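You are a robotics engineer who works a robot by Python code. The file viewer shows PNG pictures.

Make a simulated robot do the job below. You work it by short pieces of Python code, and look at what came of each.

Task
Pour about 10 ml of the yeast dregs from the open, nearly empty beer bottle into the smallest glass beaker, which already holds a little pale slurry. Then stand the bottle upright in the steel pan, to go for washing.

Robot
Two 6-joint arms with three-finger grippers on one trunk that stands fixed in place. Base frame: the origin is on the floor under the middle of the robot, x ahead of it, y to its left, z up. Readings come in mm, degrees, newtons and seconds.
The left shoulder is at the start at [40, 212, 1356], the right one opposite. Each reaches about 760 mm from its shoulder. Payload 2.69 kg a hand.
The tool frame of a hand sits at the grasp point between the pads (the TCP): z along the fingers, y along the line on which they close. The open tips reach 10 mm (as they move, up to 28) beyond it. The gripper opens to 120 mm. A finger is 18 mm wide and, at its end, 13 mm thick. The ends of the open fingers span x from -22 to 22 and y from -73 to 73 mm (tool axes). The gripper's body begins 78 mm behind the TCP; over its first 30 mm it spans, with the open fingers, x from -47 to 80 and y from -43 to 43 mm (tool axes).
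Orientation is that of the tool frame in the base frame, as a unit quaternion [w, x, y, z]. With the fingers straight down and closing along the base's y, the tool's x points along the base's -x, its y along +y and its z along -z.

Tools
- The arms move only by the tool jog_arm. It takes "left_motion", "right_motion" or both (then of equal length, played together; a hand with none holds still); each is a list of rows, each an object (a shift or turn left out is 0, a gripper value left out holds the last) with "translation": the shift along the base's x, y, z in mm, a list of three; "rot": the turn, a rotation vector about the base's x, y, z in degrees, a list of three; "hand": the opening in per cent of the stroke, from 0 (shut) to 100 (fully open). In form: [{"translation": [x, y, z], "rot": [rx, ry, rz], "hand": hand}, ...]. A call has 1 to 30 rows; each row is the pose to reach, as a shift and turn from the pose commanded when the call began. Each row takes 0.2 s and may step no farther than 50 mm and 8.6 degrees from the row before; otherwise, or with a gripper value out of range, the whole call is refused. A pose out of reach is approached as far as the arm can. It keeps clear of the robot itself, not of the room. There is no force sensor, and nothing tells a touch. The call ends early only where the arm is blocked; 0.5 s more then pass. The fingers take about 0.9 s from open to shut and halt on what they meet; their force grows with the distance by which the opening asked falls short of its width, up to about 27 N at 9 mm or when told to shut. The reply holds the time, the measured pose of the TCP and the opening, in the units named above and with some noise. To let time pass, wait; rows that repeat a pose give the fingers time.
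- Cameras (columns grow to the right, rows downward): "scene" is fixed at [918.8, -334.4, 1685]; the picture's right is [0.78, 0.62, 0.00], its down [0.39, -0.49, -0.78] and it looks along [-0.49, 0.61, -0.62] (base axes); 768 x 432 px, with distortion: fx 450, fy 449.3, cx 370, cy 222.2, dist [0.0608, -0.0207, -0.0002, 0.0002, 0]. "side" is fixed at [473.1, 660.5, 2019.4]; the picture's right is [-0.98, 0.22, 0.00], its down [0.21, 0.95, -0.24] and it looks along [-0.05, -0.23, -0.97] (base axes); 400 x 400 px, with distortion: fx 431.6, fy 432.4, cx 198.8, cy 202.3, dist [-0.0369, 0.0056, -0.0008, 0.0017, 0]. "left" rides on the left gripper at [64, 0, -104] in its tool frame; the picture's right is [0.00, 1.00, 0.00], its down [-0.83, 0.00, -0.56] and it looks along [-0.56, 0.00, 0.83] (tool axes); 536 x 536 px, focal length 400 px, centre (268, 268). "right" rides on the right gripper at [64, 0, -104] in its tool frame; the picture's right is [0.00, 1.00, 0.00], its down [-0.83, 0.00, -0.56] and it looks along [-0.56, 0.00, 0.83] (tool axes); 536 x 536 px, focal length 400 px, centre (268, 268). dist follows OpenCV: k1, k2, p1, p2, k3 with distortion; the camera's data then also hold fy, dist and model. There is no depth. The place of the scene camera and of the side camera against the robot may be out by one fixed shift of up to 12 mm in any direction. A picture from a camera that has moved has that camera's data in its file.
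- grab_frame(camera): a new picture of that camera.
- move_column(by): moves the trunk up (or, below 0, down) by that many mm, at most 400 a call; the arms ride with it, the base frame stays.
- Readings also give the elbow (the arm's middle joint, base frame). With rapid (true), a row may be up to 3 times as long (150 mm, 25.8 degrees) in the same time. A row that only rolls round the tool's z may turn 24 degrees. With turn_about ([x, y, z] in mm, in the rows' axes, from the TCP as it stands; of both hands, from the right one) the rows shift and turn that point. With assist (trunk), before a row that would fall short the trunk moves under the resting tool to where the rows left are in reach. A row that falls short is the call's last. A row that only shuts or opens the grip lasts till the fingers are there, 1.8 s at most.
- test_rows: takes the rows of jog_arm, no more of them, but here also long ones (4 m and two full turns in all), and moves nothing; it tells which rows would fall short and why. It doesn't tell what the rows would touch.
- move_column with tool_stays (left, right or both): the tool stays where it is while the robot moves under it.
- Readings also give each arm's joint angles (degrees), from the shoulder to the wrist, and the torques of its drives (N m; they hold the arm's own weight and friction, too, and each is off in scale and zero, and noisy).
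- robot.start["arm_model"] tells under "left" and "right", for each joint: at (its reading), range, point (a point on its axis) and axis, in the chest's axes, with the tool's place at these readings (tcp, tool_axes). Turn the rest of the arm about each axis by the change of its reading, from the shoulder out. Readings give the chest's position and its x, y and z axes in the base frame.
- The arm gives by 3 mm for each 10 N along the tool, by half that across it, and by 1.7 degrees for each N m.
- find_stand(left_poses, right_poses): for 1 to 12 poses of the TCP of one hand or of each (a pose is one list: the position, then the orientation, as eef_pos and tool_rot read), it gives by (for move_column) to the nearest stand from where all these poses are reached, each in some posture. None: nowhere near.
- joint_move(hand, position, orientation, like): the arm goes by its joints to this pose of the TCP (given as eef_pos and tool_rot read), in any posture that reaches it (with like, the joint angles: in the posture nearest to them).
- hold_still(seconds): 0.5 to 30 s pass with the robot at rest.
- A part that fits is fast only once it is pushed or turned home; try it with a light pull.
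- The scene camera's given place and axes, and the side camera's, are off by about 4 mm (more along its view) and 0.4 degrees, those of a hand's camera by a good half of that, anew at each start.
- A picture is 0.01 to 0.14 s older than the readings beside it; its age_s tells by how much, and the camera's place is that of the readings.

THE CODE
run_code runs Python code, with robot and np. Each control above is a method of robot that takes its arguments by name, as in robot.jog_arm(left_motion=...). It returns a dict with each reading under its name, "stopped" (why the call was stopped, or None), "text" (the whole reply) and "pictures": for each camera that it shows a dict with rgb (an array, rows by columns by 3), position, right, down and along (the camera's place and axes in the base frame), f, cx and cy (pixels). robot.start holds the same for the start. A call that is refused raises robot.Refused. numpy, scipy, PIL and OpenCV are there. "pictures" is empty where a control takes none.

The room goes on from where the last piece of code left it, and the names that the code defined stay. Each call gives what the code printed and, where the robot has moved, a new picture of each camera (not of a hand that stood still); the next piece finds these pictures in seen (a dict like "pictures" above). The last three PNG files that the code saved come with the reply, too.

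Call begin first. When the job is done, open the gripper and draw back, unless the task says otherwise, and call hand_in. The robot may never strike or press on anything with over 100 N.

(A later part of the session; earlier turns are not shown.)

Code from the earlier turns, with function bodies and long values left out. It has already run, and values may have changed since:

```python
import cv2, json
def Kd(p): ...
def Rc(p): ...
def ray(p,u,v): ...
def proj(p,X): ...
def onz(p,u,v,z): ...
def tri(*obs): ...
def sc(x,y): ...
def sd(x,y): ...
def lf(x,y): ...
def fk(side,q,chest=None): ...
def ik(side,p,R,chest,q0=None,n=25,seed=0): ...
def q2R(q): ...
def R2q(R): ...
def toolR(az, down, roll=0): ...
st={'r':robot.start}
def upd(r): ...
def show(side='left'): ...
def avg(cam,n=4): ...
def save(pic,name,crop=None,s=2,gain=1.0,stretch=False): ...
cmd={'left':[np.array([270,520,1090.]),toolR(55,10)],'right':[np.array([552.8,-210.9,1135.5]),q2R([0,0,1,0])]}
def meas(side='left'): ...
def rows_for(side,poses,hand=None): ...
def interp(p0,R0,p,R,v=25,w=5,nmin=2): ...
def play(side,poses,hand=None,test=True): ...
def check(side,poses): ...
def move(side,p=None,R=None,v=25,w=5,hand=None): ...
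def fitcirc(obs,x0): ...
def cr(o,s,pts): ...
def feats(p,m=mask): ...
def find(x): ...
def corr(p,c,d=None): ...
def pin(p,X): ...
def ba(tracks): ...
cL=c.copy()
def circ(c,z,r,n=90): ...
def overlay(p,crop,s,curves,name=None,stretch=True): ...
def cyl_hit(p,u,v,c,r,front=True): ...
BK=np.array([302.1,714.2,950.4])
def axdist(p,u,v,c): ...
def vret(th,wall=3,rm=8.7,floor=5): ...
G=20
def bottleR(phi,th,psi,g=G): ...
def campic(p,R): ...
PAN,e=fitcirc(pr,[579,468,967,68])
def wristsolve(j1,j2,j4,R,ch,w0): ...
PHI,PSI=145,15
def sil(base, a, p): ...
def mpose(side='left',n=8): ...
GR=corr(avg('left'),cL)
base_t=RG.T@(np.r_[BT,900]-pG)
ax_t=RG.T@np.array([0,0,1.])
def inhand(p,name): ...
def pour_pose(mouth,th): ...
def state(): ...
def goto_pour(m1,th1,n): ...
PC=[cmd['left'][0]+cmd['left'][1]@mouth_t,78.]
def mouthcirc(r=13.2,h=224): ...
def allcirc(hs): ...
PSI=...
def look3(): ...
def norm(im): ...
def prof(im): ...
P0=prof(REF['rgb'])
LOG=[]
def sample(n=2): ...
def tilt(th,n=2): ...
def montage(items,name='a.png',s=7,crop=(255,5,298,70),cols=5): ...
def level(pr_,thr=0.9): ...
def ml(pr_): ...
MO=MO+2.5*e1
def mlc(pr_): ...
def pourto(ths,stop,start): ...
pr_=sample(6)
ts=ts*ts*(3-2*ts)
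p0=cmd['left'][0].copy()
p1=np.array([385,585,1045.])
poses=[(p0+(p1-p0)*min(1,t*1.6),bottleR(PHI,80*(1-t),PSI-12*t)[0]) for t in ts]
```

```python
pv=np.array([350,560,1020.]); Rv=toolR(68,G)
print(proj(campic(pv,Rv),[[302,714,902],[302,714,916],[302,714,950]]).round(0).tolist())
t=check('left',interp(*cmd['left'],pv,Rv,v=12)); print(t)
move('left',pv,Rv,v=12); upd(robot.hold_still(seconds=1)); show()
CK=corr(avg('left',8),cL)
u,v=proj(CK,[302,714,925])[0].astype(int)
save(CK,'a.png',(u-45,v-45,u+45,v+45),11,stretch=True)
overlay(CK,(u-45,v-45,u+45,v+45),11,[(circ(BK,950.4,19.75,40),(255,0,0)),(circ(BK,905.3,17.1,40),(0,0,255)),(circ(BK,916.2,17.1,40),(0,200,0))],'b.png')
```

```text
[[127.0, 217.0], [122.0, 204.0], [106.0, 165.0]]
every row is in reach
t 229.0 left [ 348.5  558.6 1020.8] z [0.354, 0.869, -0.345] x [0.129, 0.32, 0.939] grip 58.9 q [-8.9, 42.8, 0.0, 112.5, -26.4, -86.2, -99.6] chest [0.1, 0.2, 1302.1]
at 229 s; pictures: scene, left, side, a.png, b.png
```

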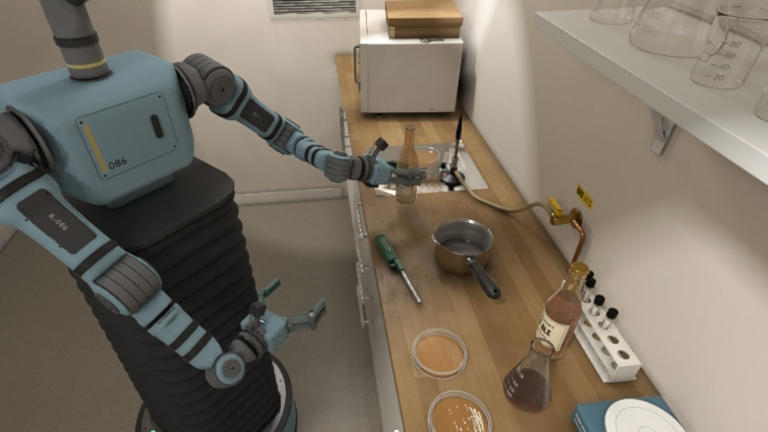

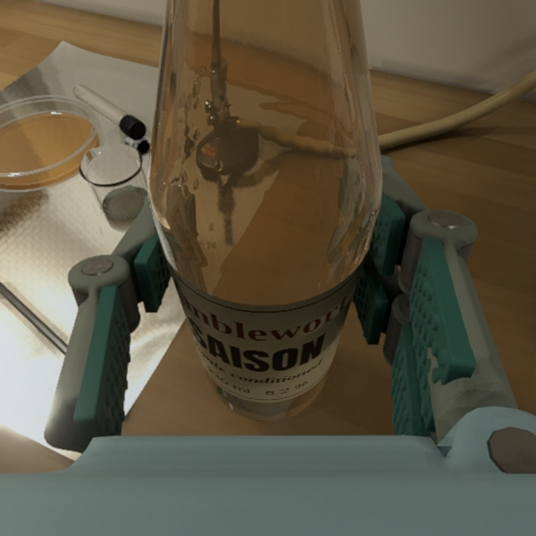

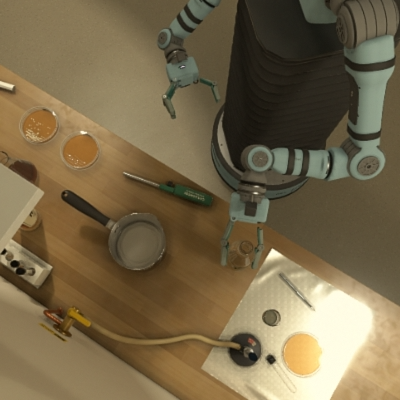

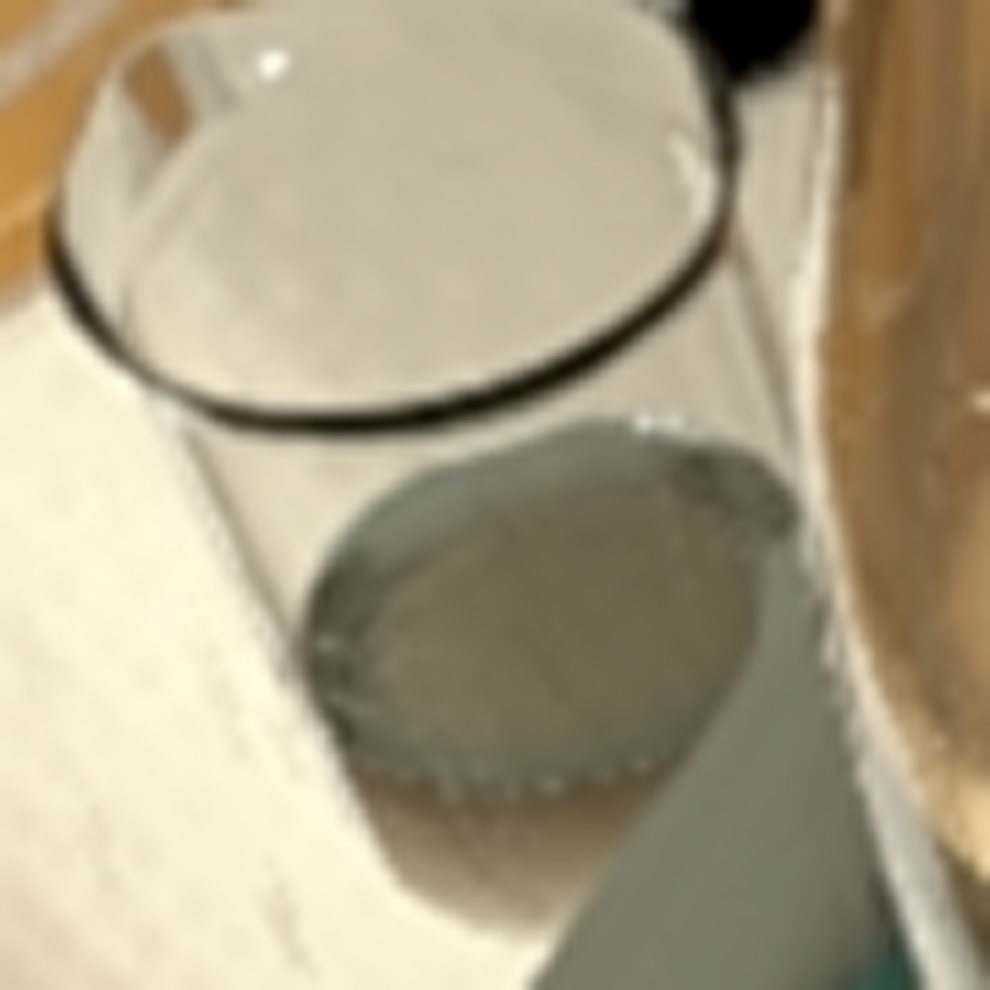

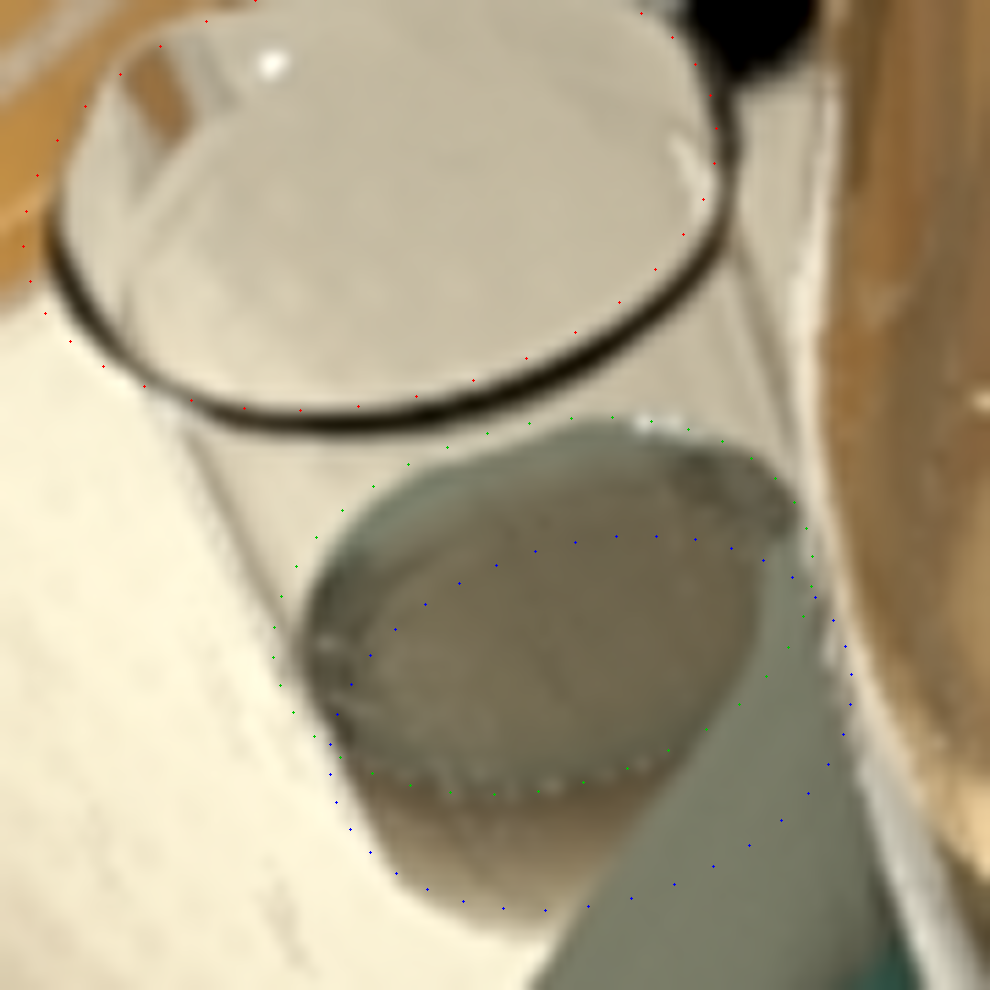

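```python
a_=GR['rgb'][310:400,200:330].mean(2).astype(np.float32); b_=CK['rgb'][310:400,200:330].mean(2).astype(np.float32)
print('label shift',cv2.phaseCorrelate(a_,b_))
Rp=toolR(40,G); print('axis',Rp@ax_t)
pb=np.array([PAN[0],PAN[1],902.4])-Rp@base_t; print(pb)
move('left',(390,535,1095),toolR(55,G),v=15,w=3)
t=check('left',interp(*cmd['left'],pb+[0,0,100],Rp)); print(t)
move('left',pb+[0,0,100],Rp,v=18,w=3)
move('left',pb+[0,0,70],Rp,v=12); upd(robot.hold_still(seconds=0.8)); show()
pm,Rm=meas(); print('base',pm+Rm@base_t,st['r']['left_joint torques'])
save(avg('side'),'a.png',(80,160,220,300),7,stretch=True)
save(avg('scene'),'b.png',(390,130,530,300),6,stretch=True)
```

```text
label shift ((0.19426821929560845, -0.5330457890023155), 0.9251310252750852)
axis [0. 0. 1.]
[580.33 466.52 996.1 ]
every row is in reach
t 236.9 left [ 579.1  466.  1066.3] z [0.719, 0.604, -0.345] x [0.264, 0.222, 0.939] grip 58.9 q [27.5, 20.7, 0.0, 86.0, -23.7, -57.7, -137.5] chest [0.3, 0.0, 1302.1]
base [579.31 466.55 972.6 ] [13.07, 6.59, 0.08, 7.98, -1.4, 1.62, -0.01]
at 237 s; pictures: scene, left, side, a.png, b.png
```

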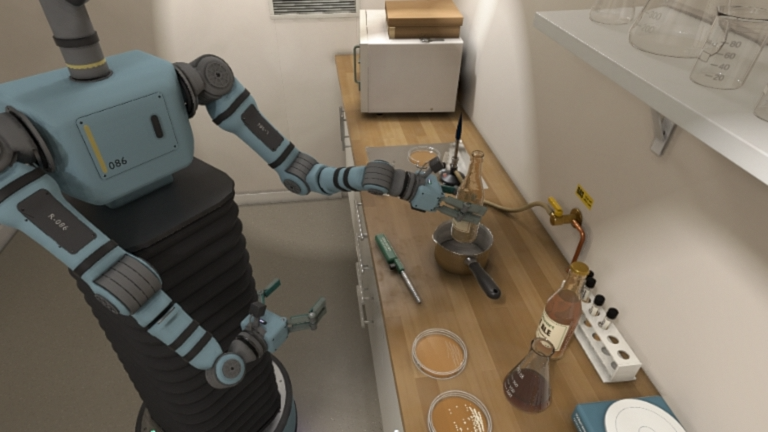

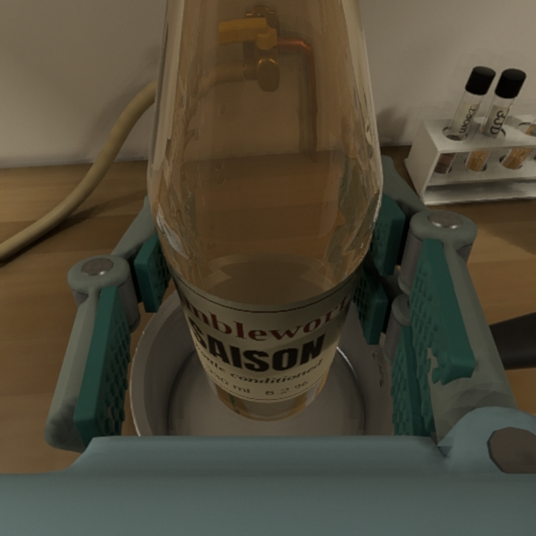

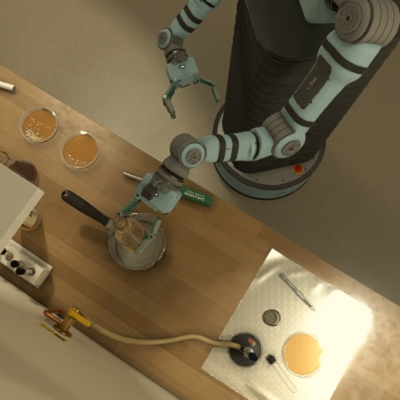

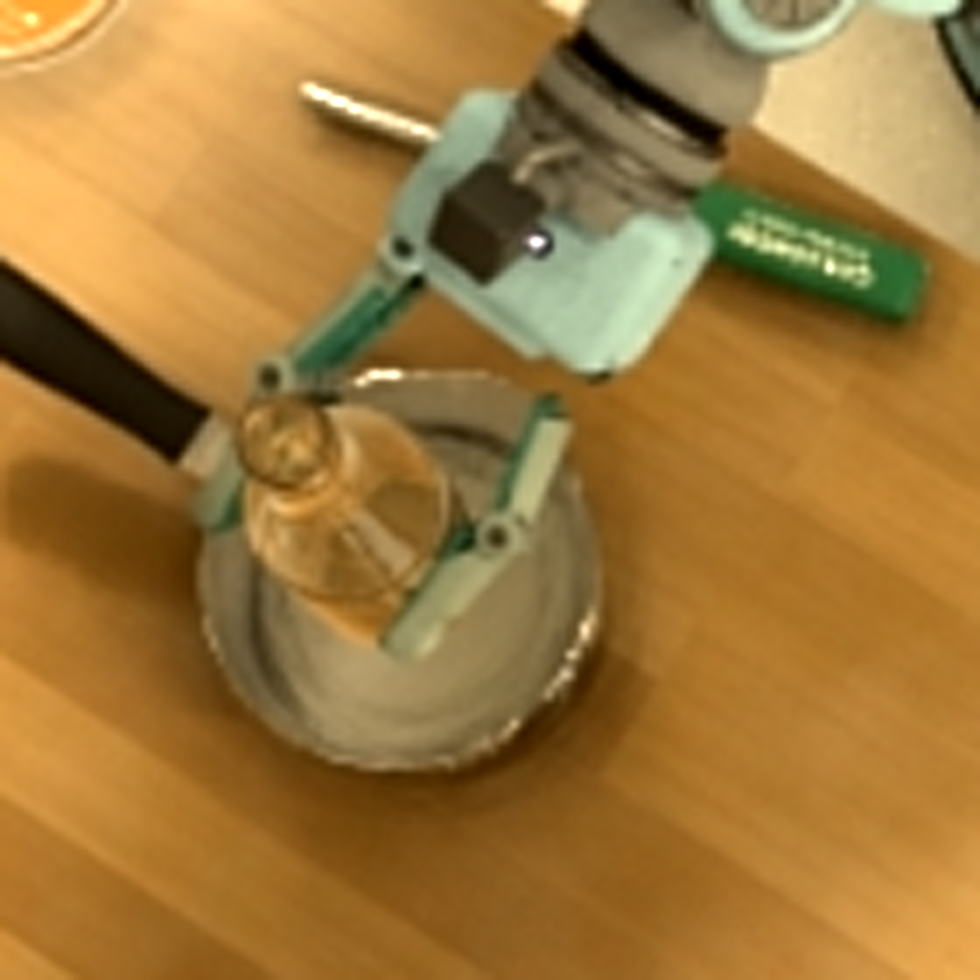

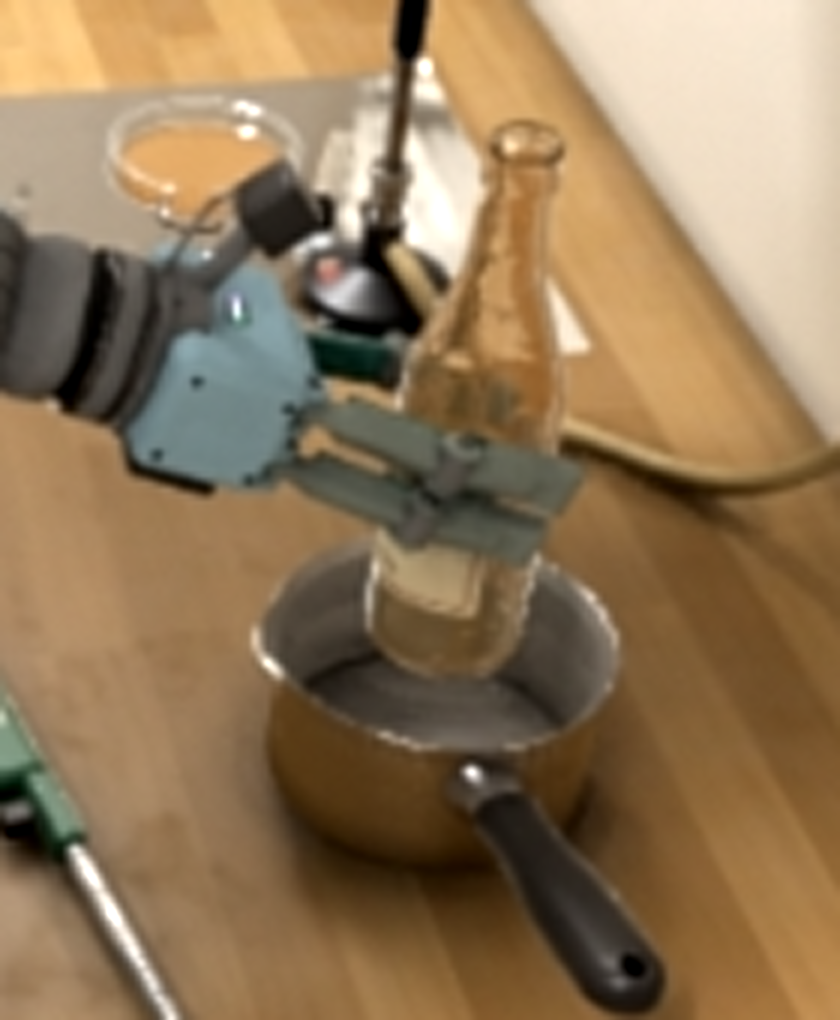

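```python
move('left',pb+[1,0,12],Rp,v=8)
def rep():
    upd(robot.hold_still(seconds=0.5)); pm,Rm=meas(); print(round(cmd['left'][0][2]-pb[2],1),'base',pm+Rm@base_t,'ax',(Rm@ax_t).round(3).tolist(),st['r']['left_joint torques'])
    return np.array(st['r']['left_joint torques'])
t0=rep()
for dz in [7,4.5,3,1.5,0,-1.5]:
    move('left',pb+[1,0,dz],Rp); t=rep()
    if t[5]<t0[5]-0.45 and t[3]<t0[3]-0.8: break
save(avg('scene'),'b.png',(390,150,530,300),6,stretch=True)
save(avg('right'),'a.png',(400,0,536,110),7,stretch=True)
```

```text
12.0 base [580.11 465.65 915.2 ] ax [0.004, 0.004, 1.0] [13.15, 6.44, -0.01, 8.54, -1.4, 1.38, -0.01]
clock: 240.7
left_eef_pos: [578.1, 464.6, 1004.7]
left_tool_rot: [-0.196, 0.771, 0.281, 0.538]
left_grip_width: 58.9
left_joint angles: [25.1, 18.2, 0.0, 75.0, -31.7, -46.5, -128.4]
left_joint torques: [12.66, 6.44, 0.04, 8.74, -1.3, 1.27, -0.08]
left_elbow: [184.1, 304.5, 1063.6]
right_eef_pos: [356.7, 117.9, 911.9]
right_tool_rot: [0.536, -0.466, -0.518, -0.476]
right_grip_width: 119.9
right_joint angles: [36.2, -12.0, 0.0, 10.0, 84.7, -83.9, 47.3]
right_joint torques: [11.97, -2.3, -0.28, 2.83, 0.93, -1.47, -0.21]
right_elbow: [234.4, -150.3, 1085.7]
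left joints allow a turn about the tool's z of: [40.0, -300.0]
trunk travel left (down, up): [-428.0, 69.0]
chest position: [0.4, 0.1, 1302.1]
chest axes: [[1.0, 0.0, -0.0007], [0.0, 1.0, -0.0005], [0.0007, 0.0005, 1.0]]
Traceback (most recent call last):
  File "code44", line 8, in <module>
    move('left',pb+[1,0,dz],Rp); t=rep()
    ~~~~^^^^^^^^^^^^^^^^^^^^^^^
  File "code7", line 31, in move
    return play(side,interp(*cmd[side],p,R,v,w),hand)
  File "code7", line 24, in play
    print(r['text']); raise RuntimeError('off by %.1f mm %.1f deg'%(e,ea))
                      ^^^^^^^^^^^^^^^^^^^^^^^^^^^^^^^^^^^^^^^^^^^^^^^^^^^^
RuntimeError: off by 4.1 mm 0.2 deg
at 241 s; pictures: scene, left, side
```

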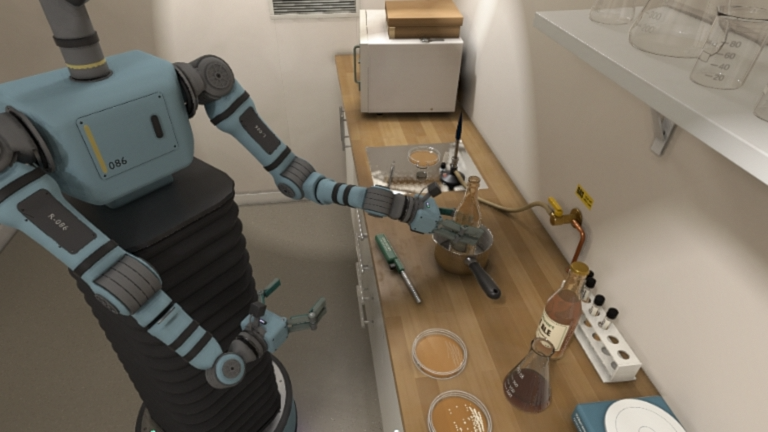

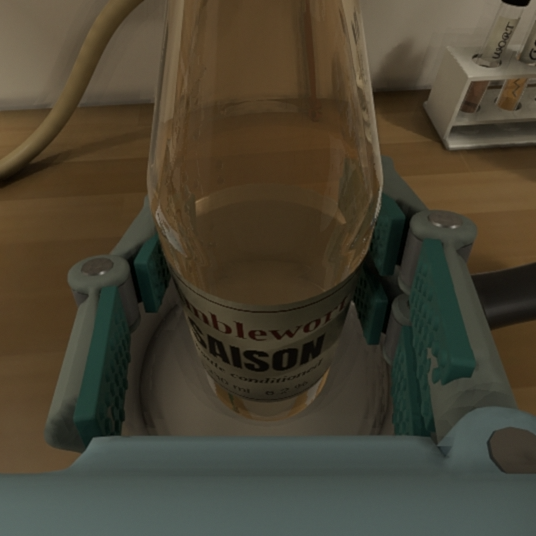

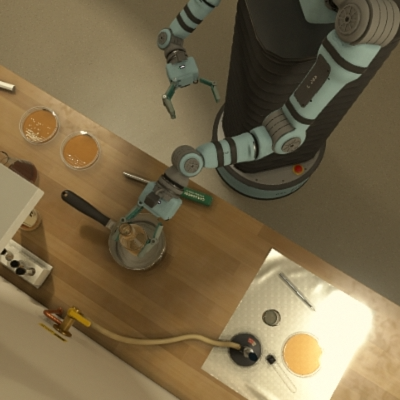

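```python
def small(p,R,n=4,hand=None):
    poses=interp(*cmd['left'],np.array(p,float),R,nmin=n); poses+= [poses[-1]]
    r=upd(robot.jog_arm(left_motion=rows_for('left',poses,hand))); cmd['left']=[np.array(p,float),R]
    assert not r['stopped']
t1=rep()
for dz in [4.5,3,1.5,0,-1.5]:
    small(pb+[1,0,dz],Rp); t=rep()
    if t[5]<t0[5]-0.45 and t[3]<t0[3]-0.8: break
save(avg('scene'),'b.png',(390,150,530,300),6,stretch=True)
save(avg('right'),'a.png',(400,0,536,110),7,stretch=True)
```

```text
7.0 base [578.21 465.05 911.  ] ax [0.004, 0.004, 1.0] [13.09, 6.78, 0.14, 8.48, -1.4, 1.36, -0.01]
4.5 base [581.21 464.75 908.3 ] ax [0.004, 0.004, 1.0] [13.03, 6.41, 0.1, 8.51, -1.39, 1.36, -0.01]
3.0 base [579.81 465.85 906.7 ] ax [0.004, 0.004, 1.0] [12.87, 6.55, 0.14, 8.43, -1.34, 1.32, -0.02]
1.5 base [580.14 465.47 907.1 ] ax [-0.001, 0.0, 1.0] [9.89, 4.8, 0.06, 5.93, -0.47, 0.57, 0.05]
at 246 s; pictures: scene, left, side, b.png, a.png
```

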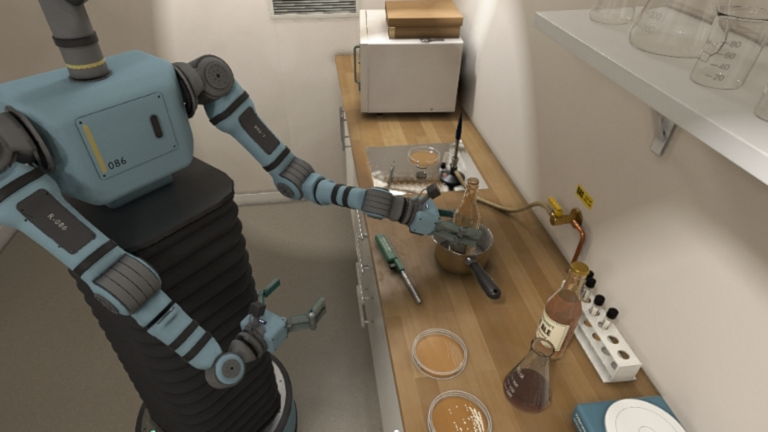

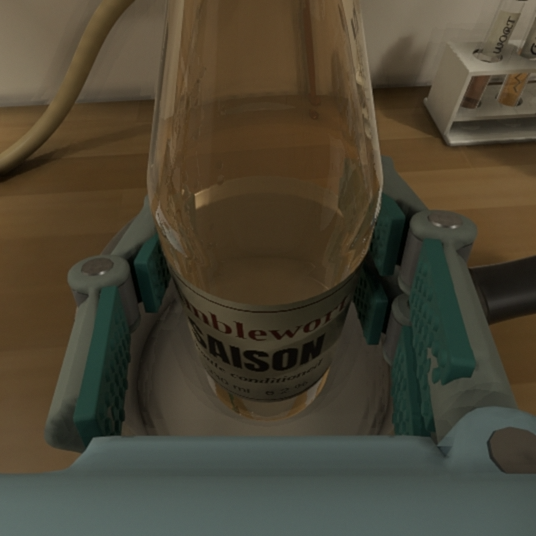

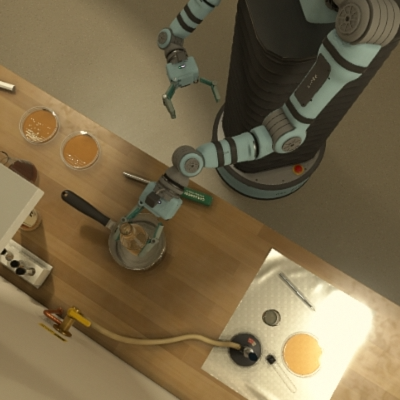

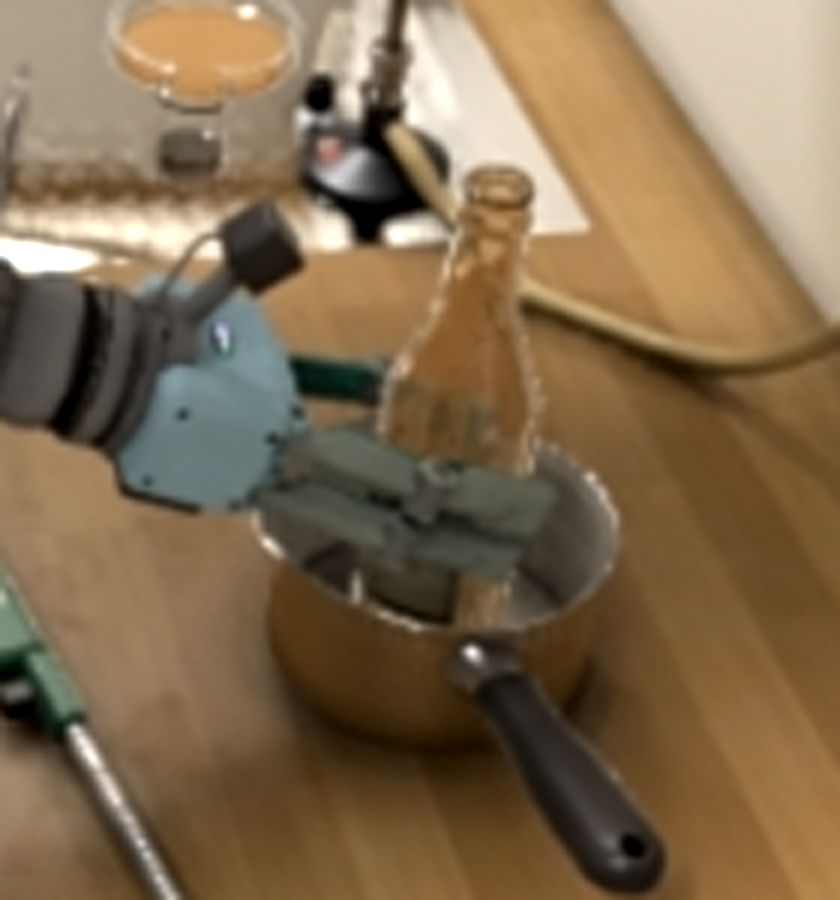

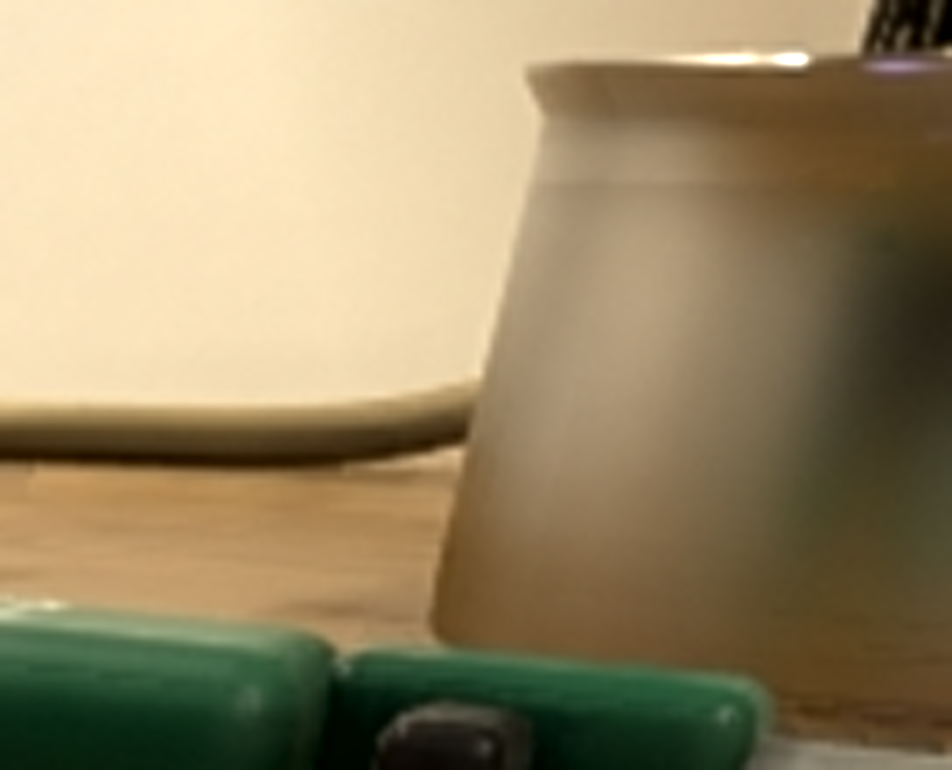

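```python
upd(robot.jog_arm(left_motion=[{'hand':h} for h in [40,44,47,50,54,58,64,70,75,75]])); rep(); show()
```

```text
1.5 base [580.03 464.22 904.9 ] ax [0.0, 0.002, 1.0] [11.65, 5.93, 0.14, 7.26, -1.02, 0.98, -0.02]
t 249.9 left [579.5 463.5 998.6] z [0.718, 0.607, -0.341] x [0.26, 0.221, 0.94] grip 89.6 q [25.0, 17.9, 0.0, 73.8, -32.9, -45.4, -127.2] chest [0.8, 0.0, 1301.3]
at 250 s; pictures: scene, left, side
```

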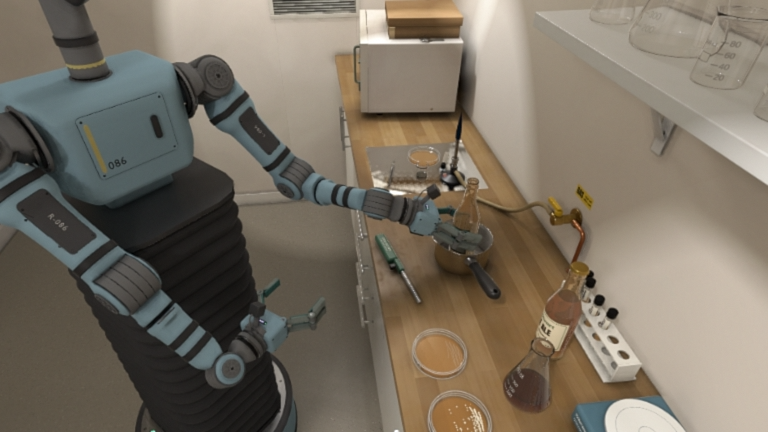

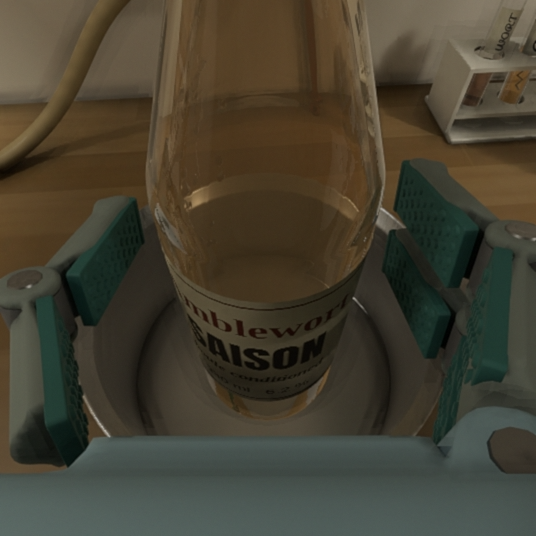

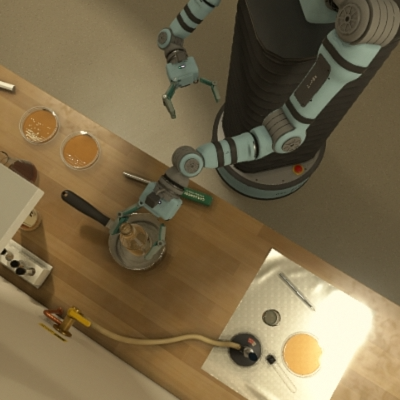

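```python
back=-np.array([np.cos(np.radians(40)),np.sin(np.radians(40)),0])
small(cmd['left'][0]+[0,0,25]+5*back,Rp,n=6)
tgt=cmd['left'][0]+110*back+[0,0,35]
print(check('left',interp(*cmd['left'],tgt,Rp)))
small(tgt,Rp,n=14)
upd(robot.jog_arm(left_motion=[{'hand':100}]))
tgt=np.array([440,400,1070.]); Rt=toolR(27,0)
print(check('left',interp(*cmd['left'],tgt,Rt)))
small(tgt,Rt,n=12); upd(robot.hold_still(seconds=1)); show()
FB=corr(avg('left'),cL)
overlay(FB,(0,0,536,536),2,[(sil(np.array([580,465.5,905.]),np.array([0,0,1.]),FB),(255,0,0)),(circ(PAN,PAN[2],PAN[3],40),(0,255,0))],'a.png')
```

```text
every row is in reach
every row is in reach
t 259.7 left [ 438.2  399.  1070.9] z [0.89, 0.455, -0.001] x [0.002, -0.001, 1.0] grip 119.6 q [-12.9, 25.7, 0.0, 119.7, -48.0, -41.8, -111.4] chest [0.7, 0.0, 1301.3]
at 260 s; pictures: scene, left, side, a.png
```

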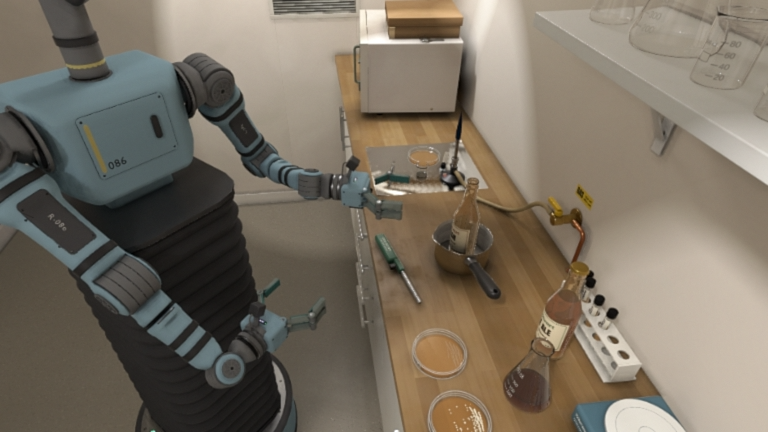

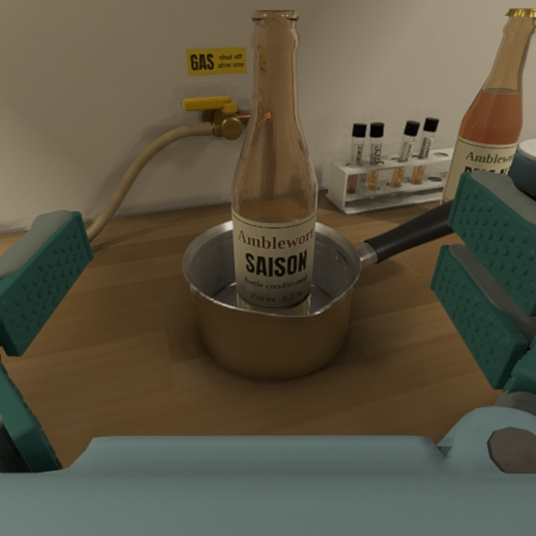

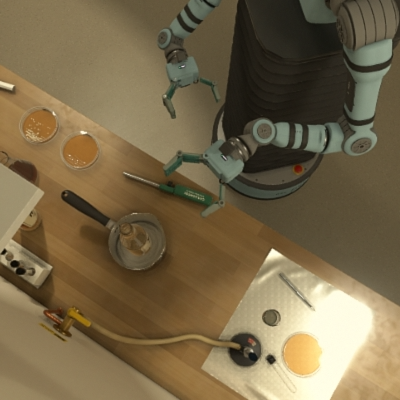

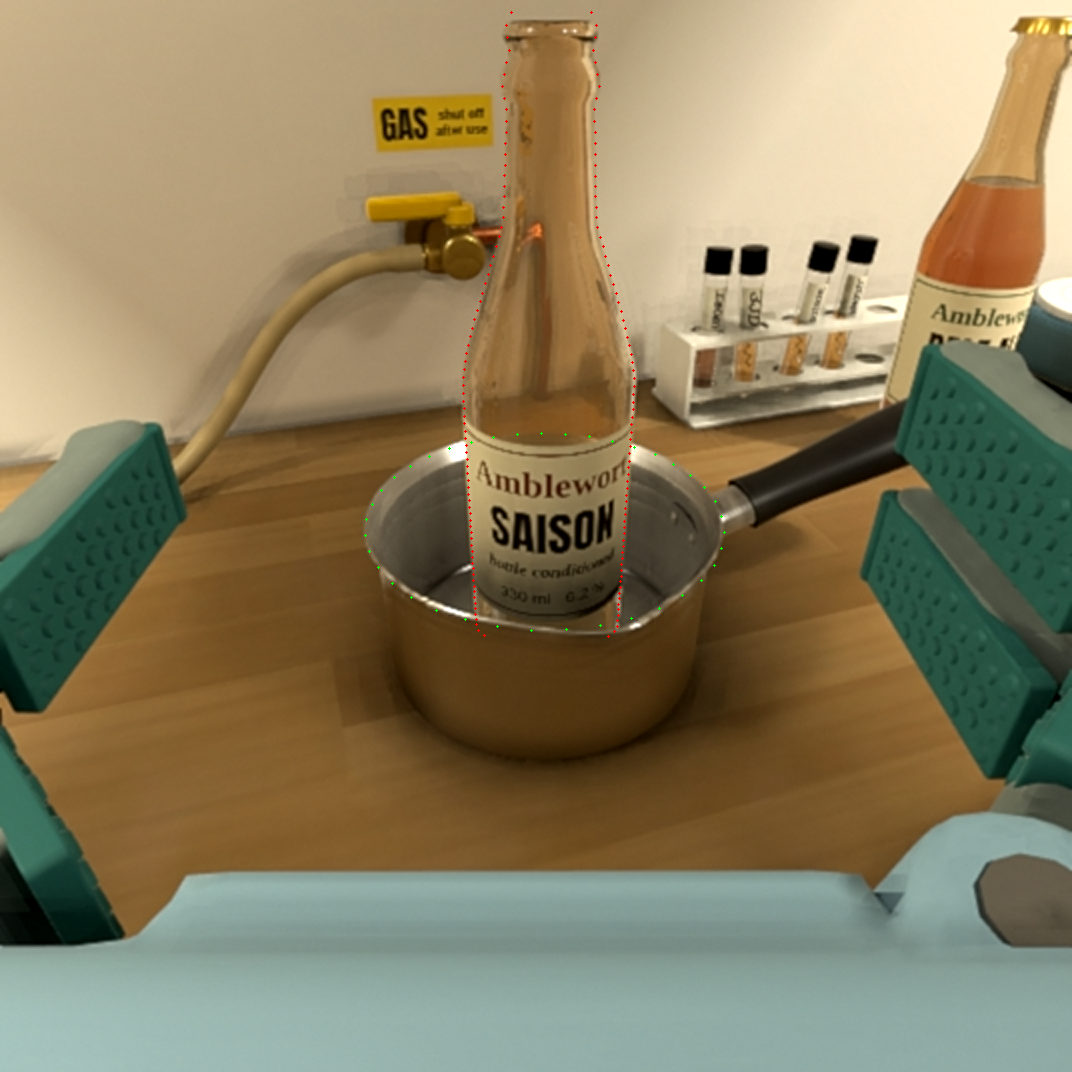

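```python
def mv(p,R,n):
    p=np.array(p,float); t=check('left',interp(*cmd['left'],p,R))
    assert t.startswith('every'),t
    small(p,R,n=n)
mv((330,540,1060),toolR(40,0),14)
mv((235,620,1040),toolR(30,0),12)
mv((205,665,990),toolR(28,0),10); upd(robot.hold_still(seconds=1)); show()
FK=corr(avg('left',12),cL)
u,v=proj(FK,[302,714,925])[0].astype(int)
save(FK,'a.png',(u-50,v-55,u+50,v+50),10,stretch=True)
overlay(FK,(u-50,v-55,u+50,v+50),10,[(circ(BK,950.4,19.75,40),(255,0,0)),(circ(BK,905.3,17.1,40),(0,0,255)),(circ(BK,916.2,17.1,40),(0,255,0))],'b.png')
save(FK,'c.png',None,2,gain=1.3)
mv((235,620,1050),toolR(30,0),10)
mv((300,500,1080),toolR(40,5),12); upd(robot.hold_still(seconds=2)); show()
print(mlc(sample(6)))
```

```text
Traceback (most recent call last):
  File "code48", line 7, in <module>
    mv((235,620,1040),toolR(30,0),12)
    ~~^^^^^^^^^^^^^^^^^^^^^^^^^^^^^^^
  File "code48", line 4, in mv
    assert t.startswith('every'),t
           ~~~~~~~~~~~~^^^^^^^^^
AssertionError: left hand would fall short: row 4, 5, 6, 7, 8 (row 4: joint 1 at its end (1 is at the shoulder); short by 13.0 mm and 1.0 degrees; the last pose is in reach with the trunk moved by 50.0 mm; with assist the robot looks for a place from which the rows are in reach)
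at 263 s; pictures: scene, left, side
```

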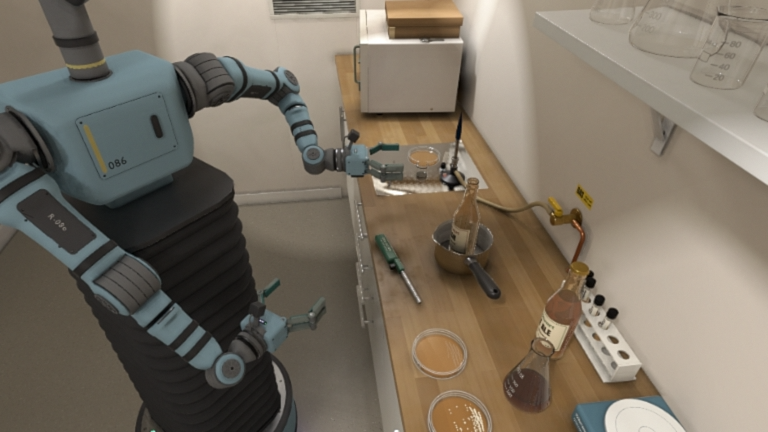

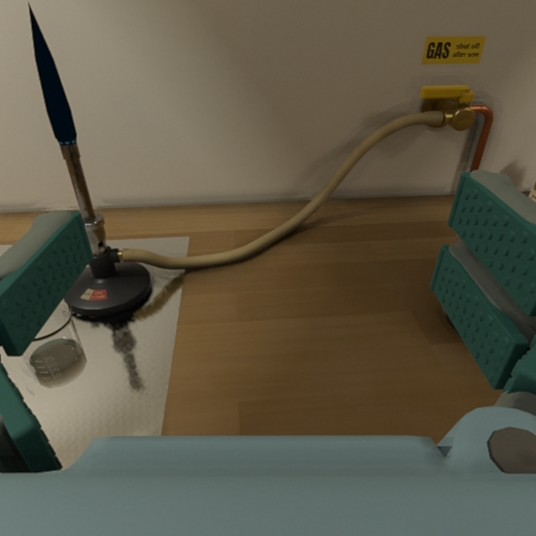

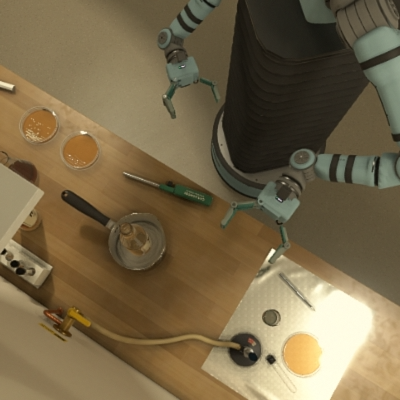

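```python
print('right cam',mlc(sample(6)))
upd(robot.move_column(by=54)); cmd['left'][0]=cmd['left'][0]+[0,0,54]; cmd['right'][0]=cmd['right'][0]+[0,0,54]; show()
mv((290,560,1060),toolR(42,0),8)
mv((235,620,1040),toolR(33,0),10)
mv((205,665,990),toolR(28,0),10); upd(robot.hold_still(seconds=1)); show()
FK=corr(avg('left',12),cL)
u,v=proj(FK,[302,714,925])[0].astype(int)
save(FK,'a.png',(u-50,v-55,u+50,v+50),10,stretch=True)
overlay(FK,(u-50,v-55,u+50,v+50),10,[(circ(BK,950.4,19.75,40),(255,0,0)),(circ(BK,905.3,17.1,40),(0,0,255)),(circ(BK,916.2,17.1,40),(0,255,0))],'b.png')
save(FK,'c.png',None,2,gain=1.3)
mv((235,620,1050),toolR(33,0),10)
mv((285,490,1100),toolR(45,5),12); upd(robot.hold_still(seconds=2)); show()
```

```text
right cam (np.float64(9.344188870115353), np.float64(0.9287906224070765))
t 264.1 left [ 328.5  539.3 1113.8] z [0.767, 0.642, -0.002] x [0.001, 0.002, 1.0] grip 119.6 q [-43.5, 63.5, 0.0, 117.8, -53.5, -70.4, -61.0] chest [-0.5, 0.3, 1355.0]
t 271.8 left [203.9 664.3 990.9] z [0.882, 0.471, -0.003] x [0.002, 0.002, 1.0] grip 119.6 q [-37.2, 48.4, 0.0, 50.9, -122.1, -57.0, 17.0] chest [-0.3, 0.2, 1355.5]
t 279.0 left [ 284.1  489.6 1099.9] z [0.705, 0.704, -0.085] x [0.061, 0.059, 0.996] grip 119.6 q [-44.8, 49.0, 0.0, 130.0, -55.3, -74.1, -76.9] chest [-0.3, 0.1, 1355.5]
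at 279 s; pictures: scene, right, left, side, a.png, b.png, c.png
```

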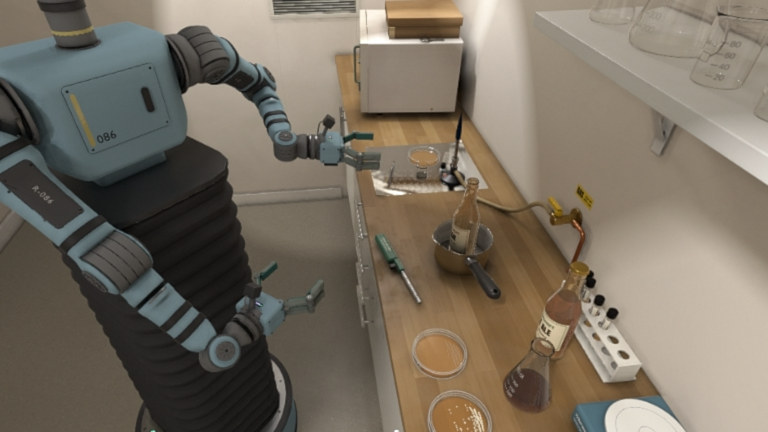

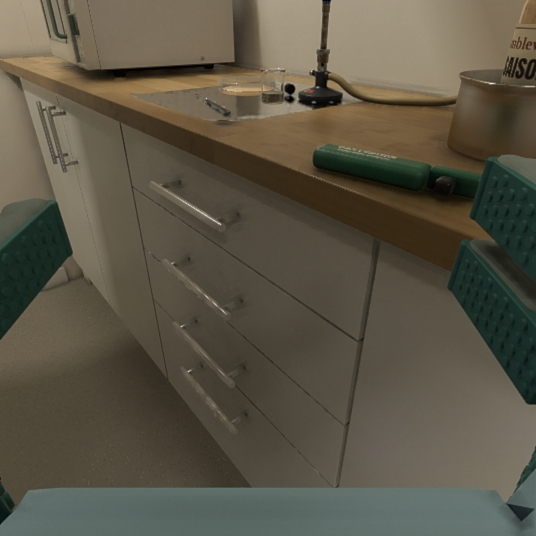

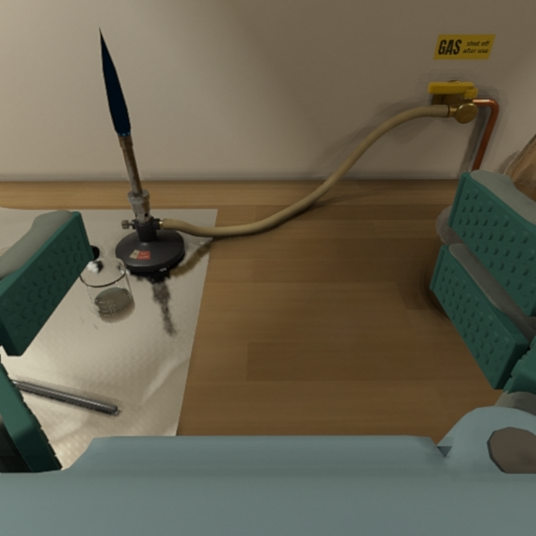

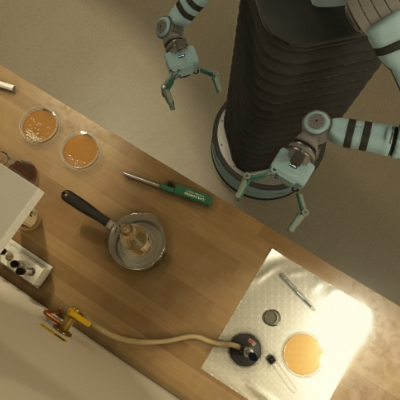

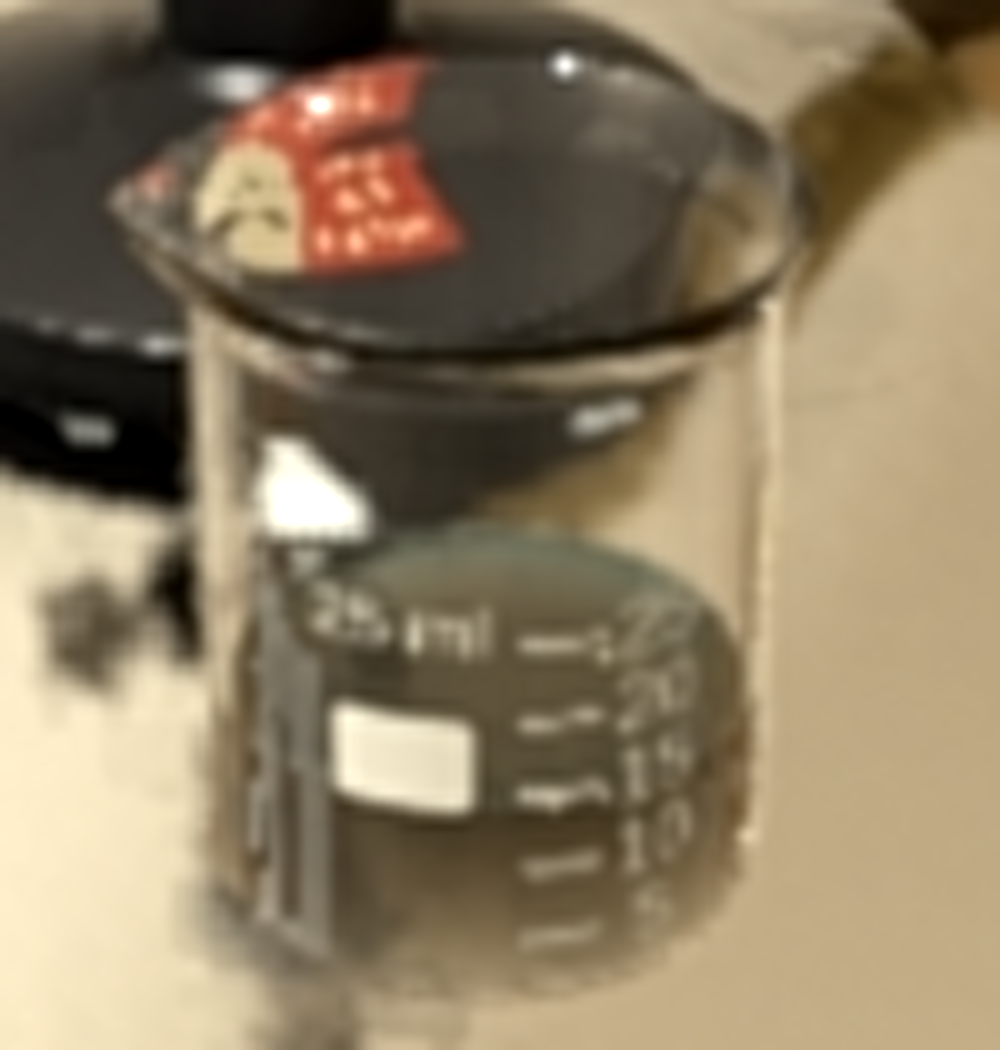

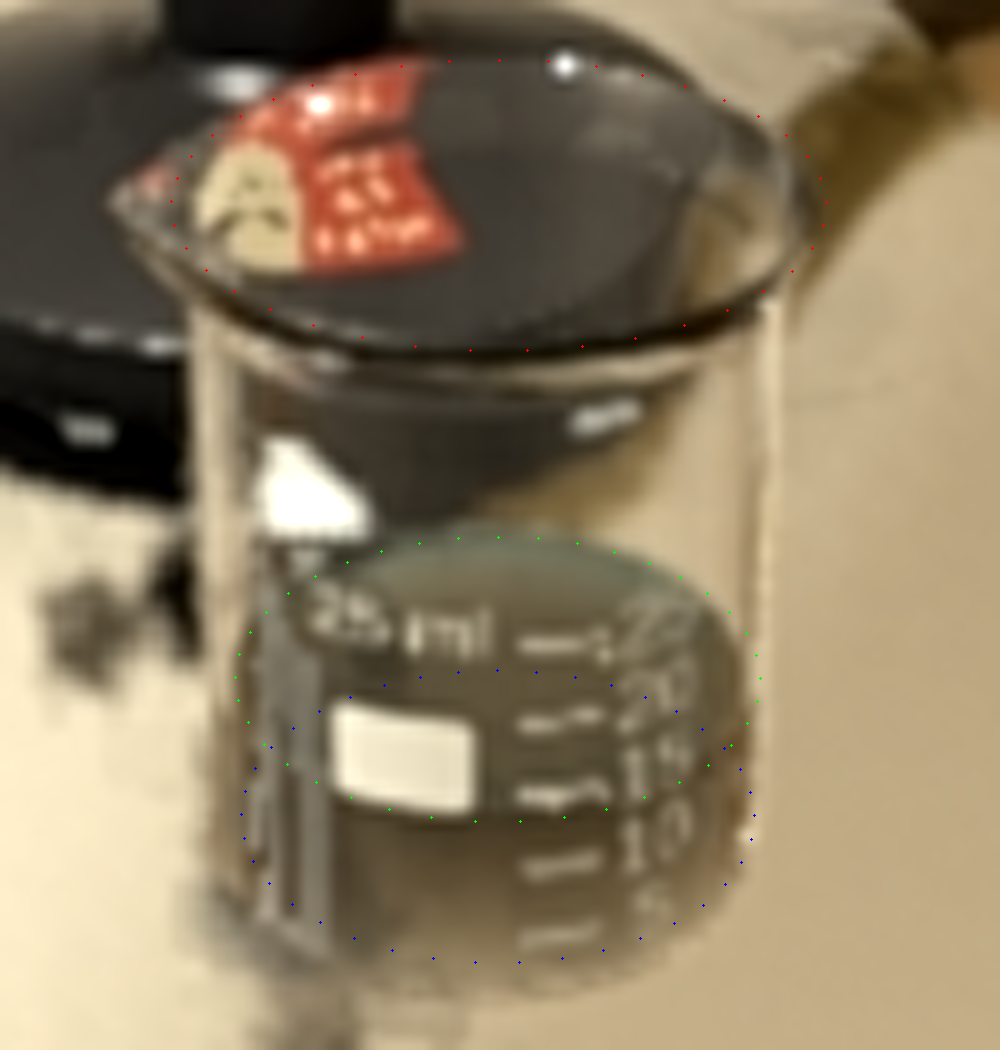

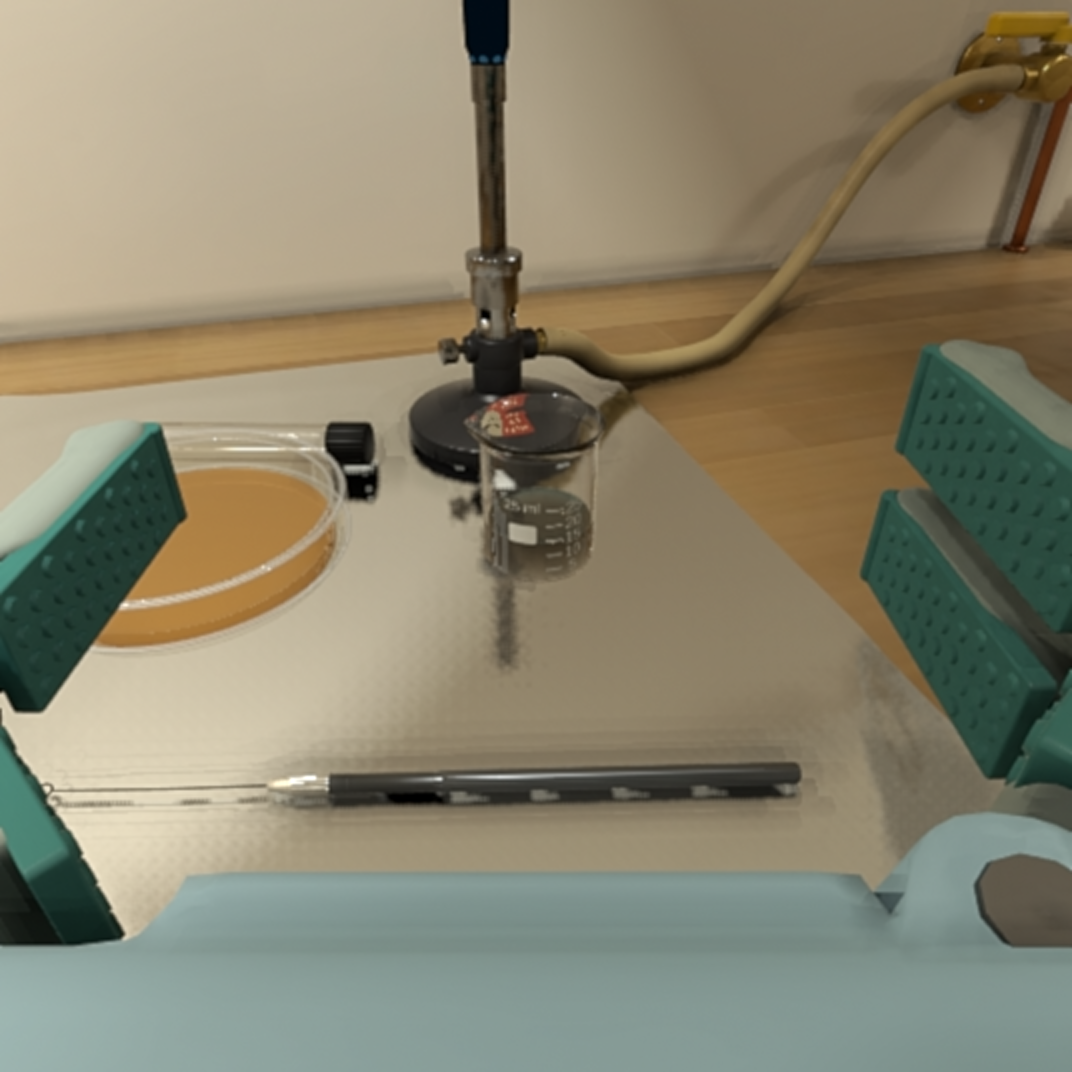

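Request:
hand_in()

```text
Handed in.
```

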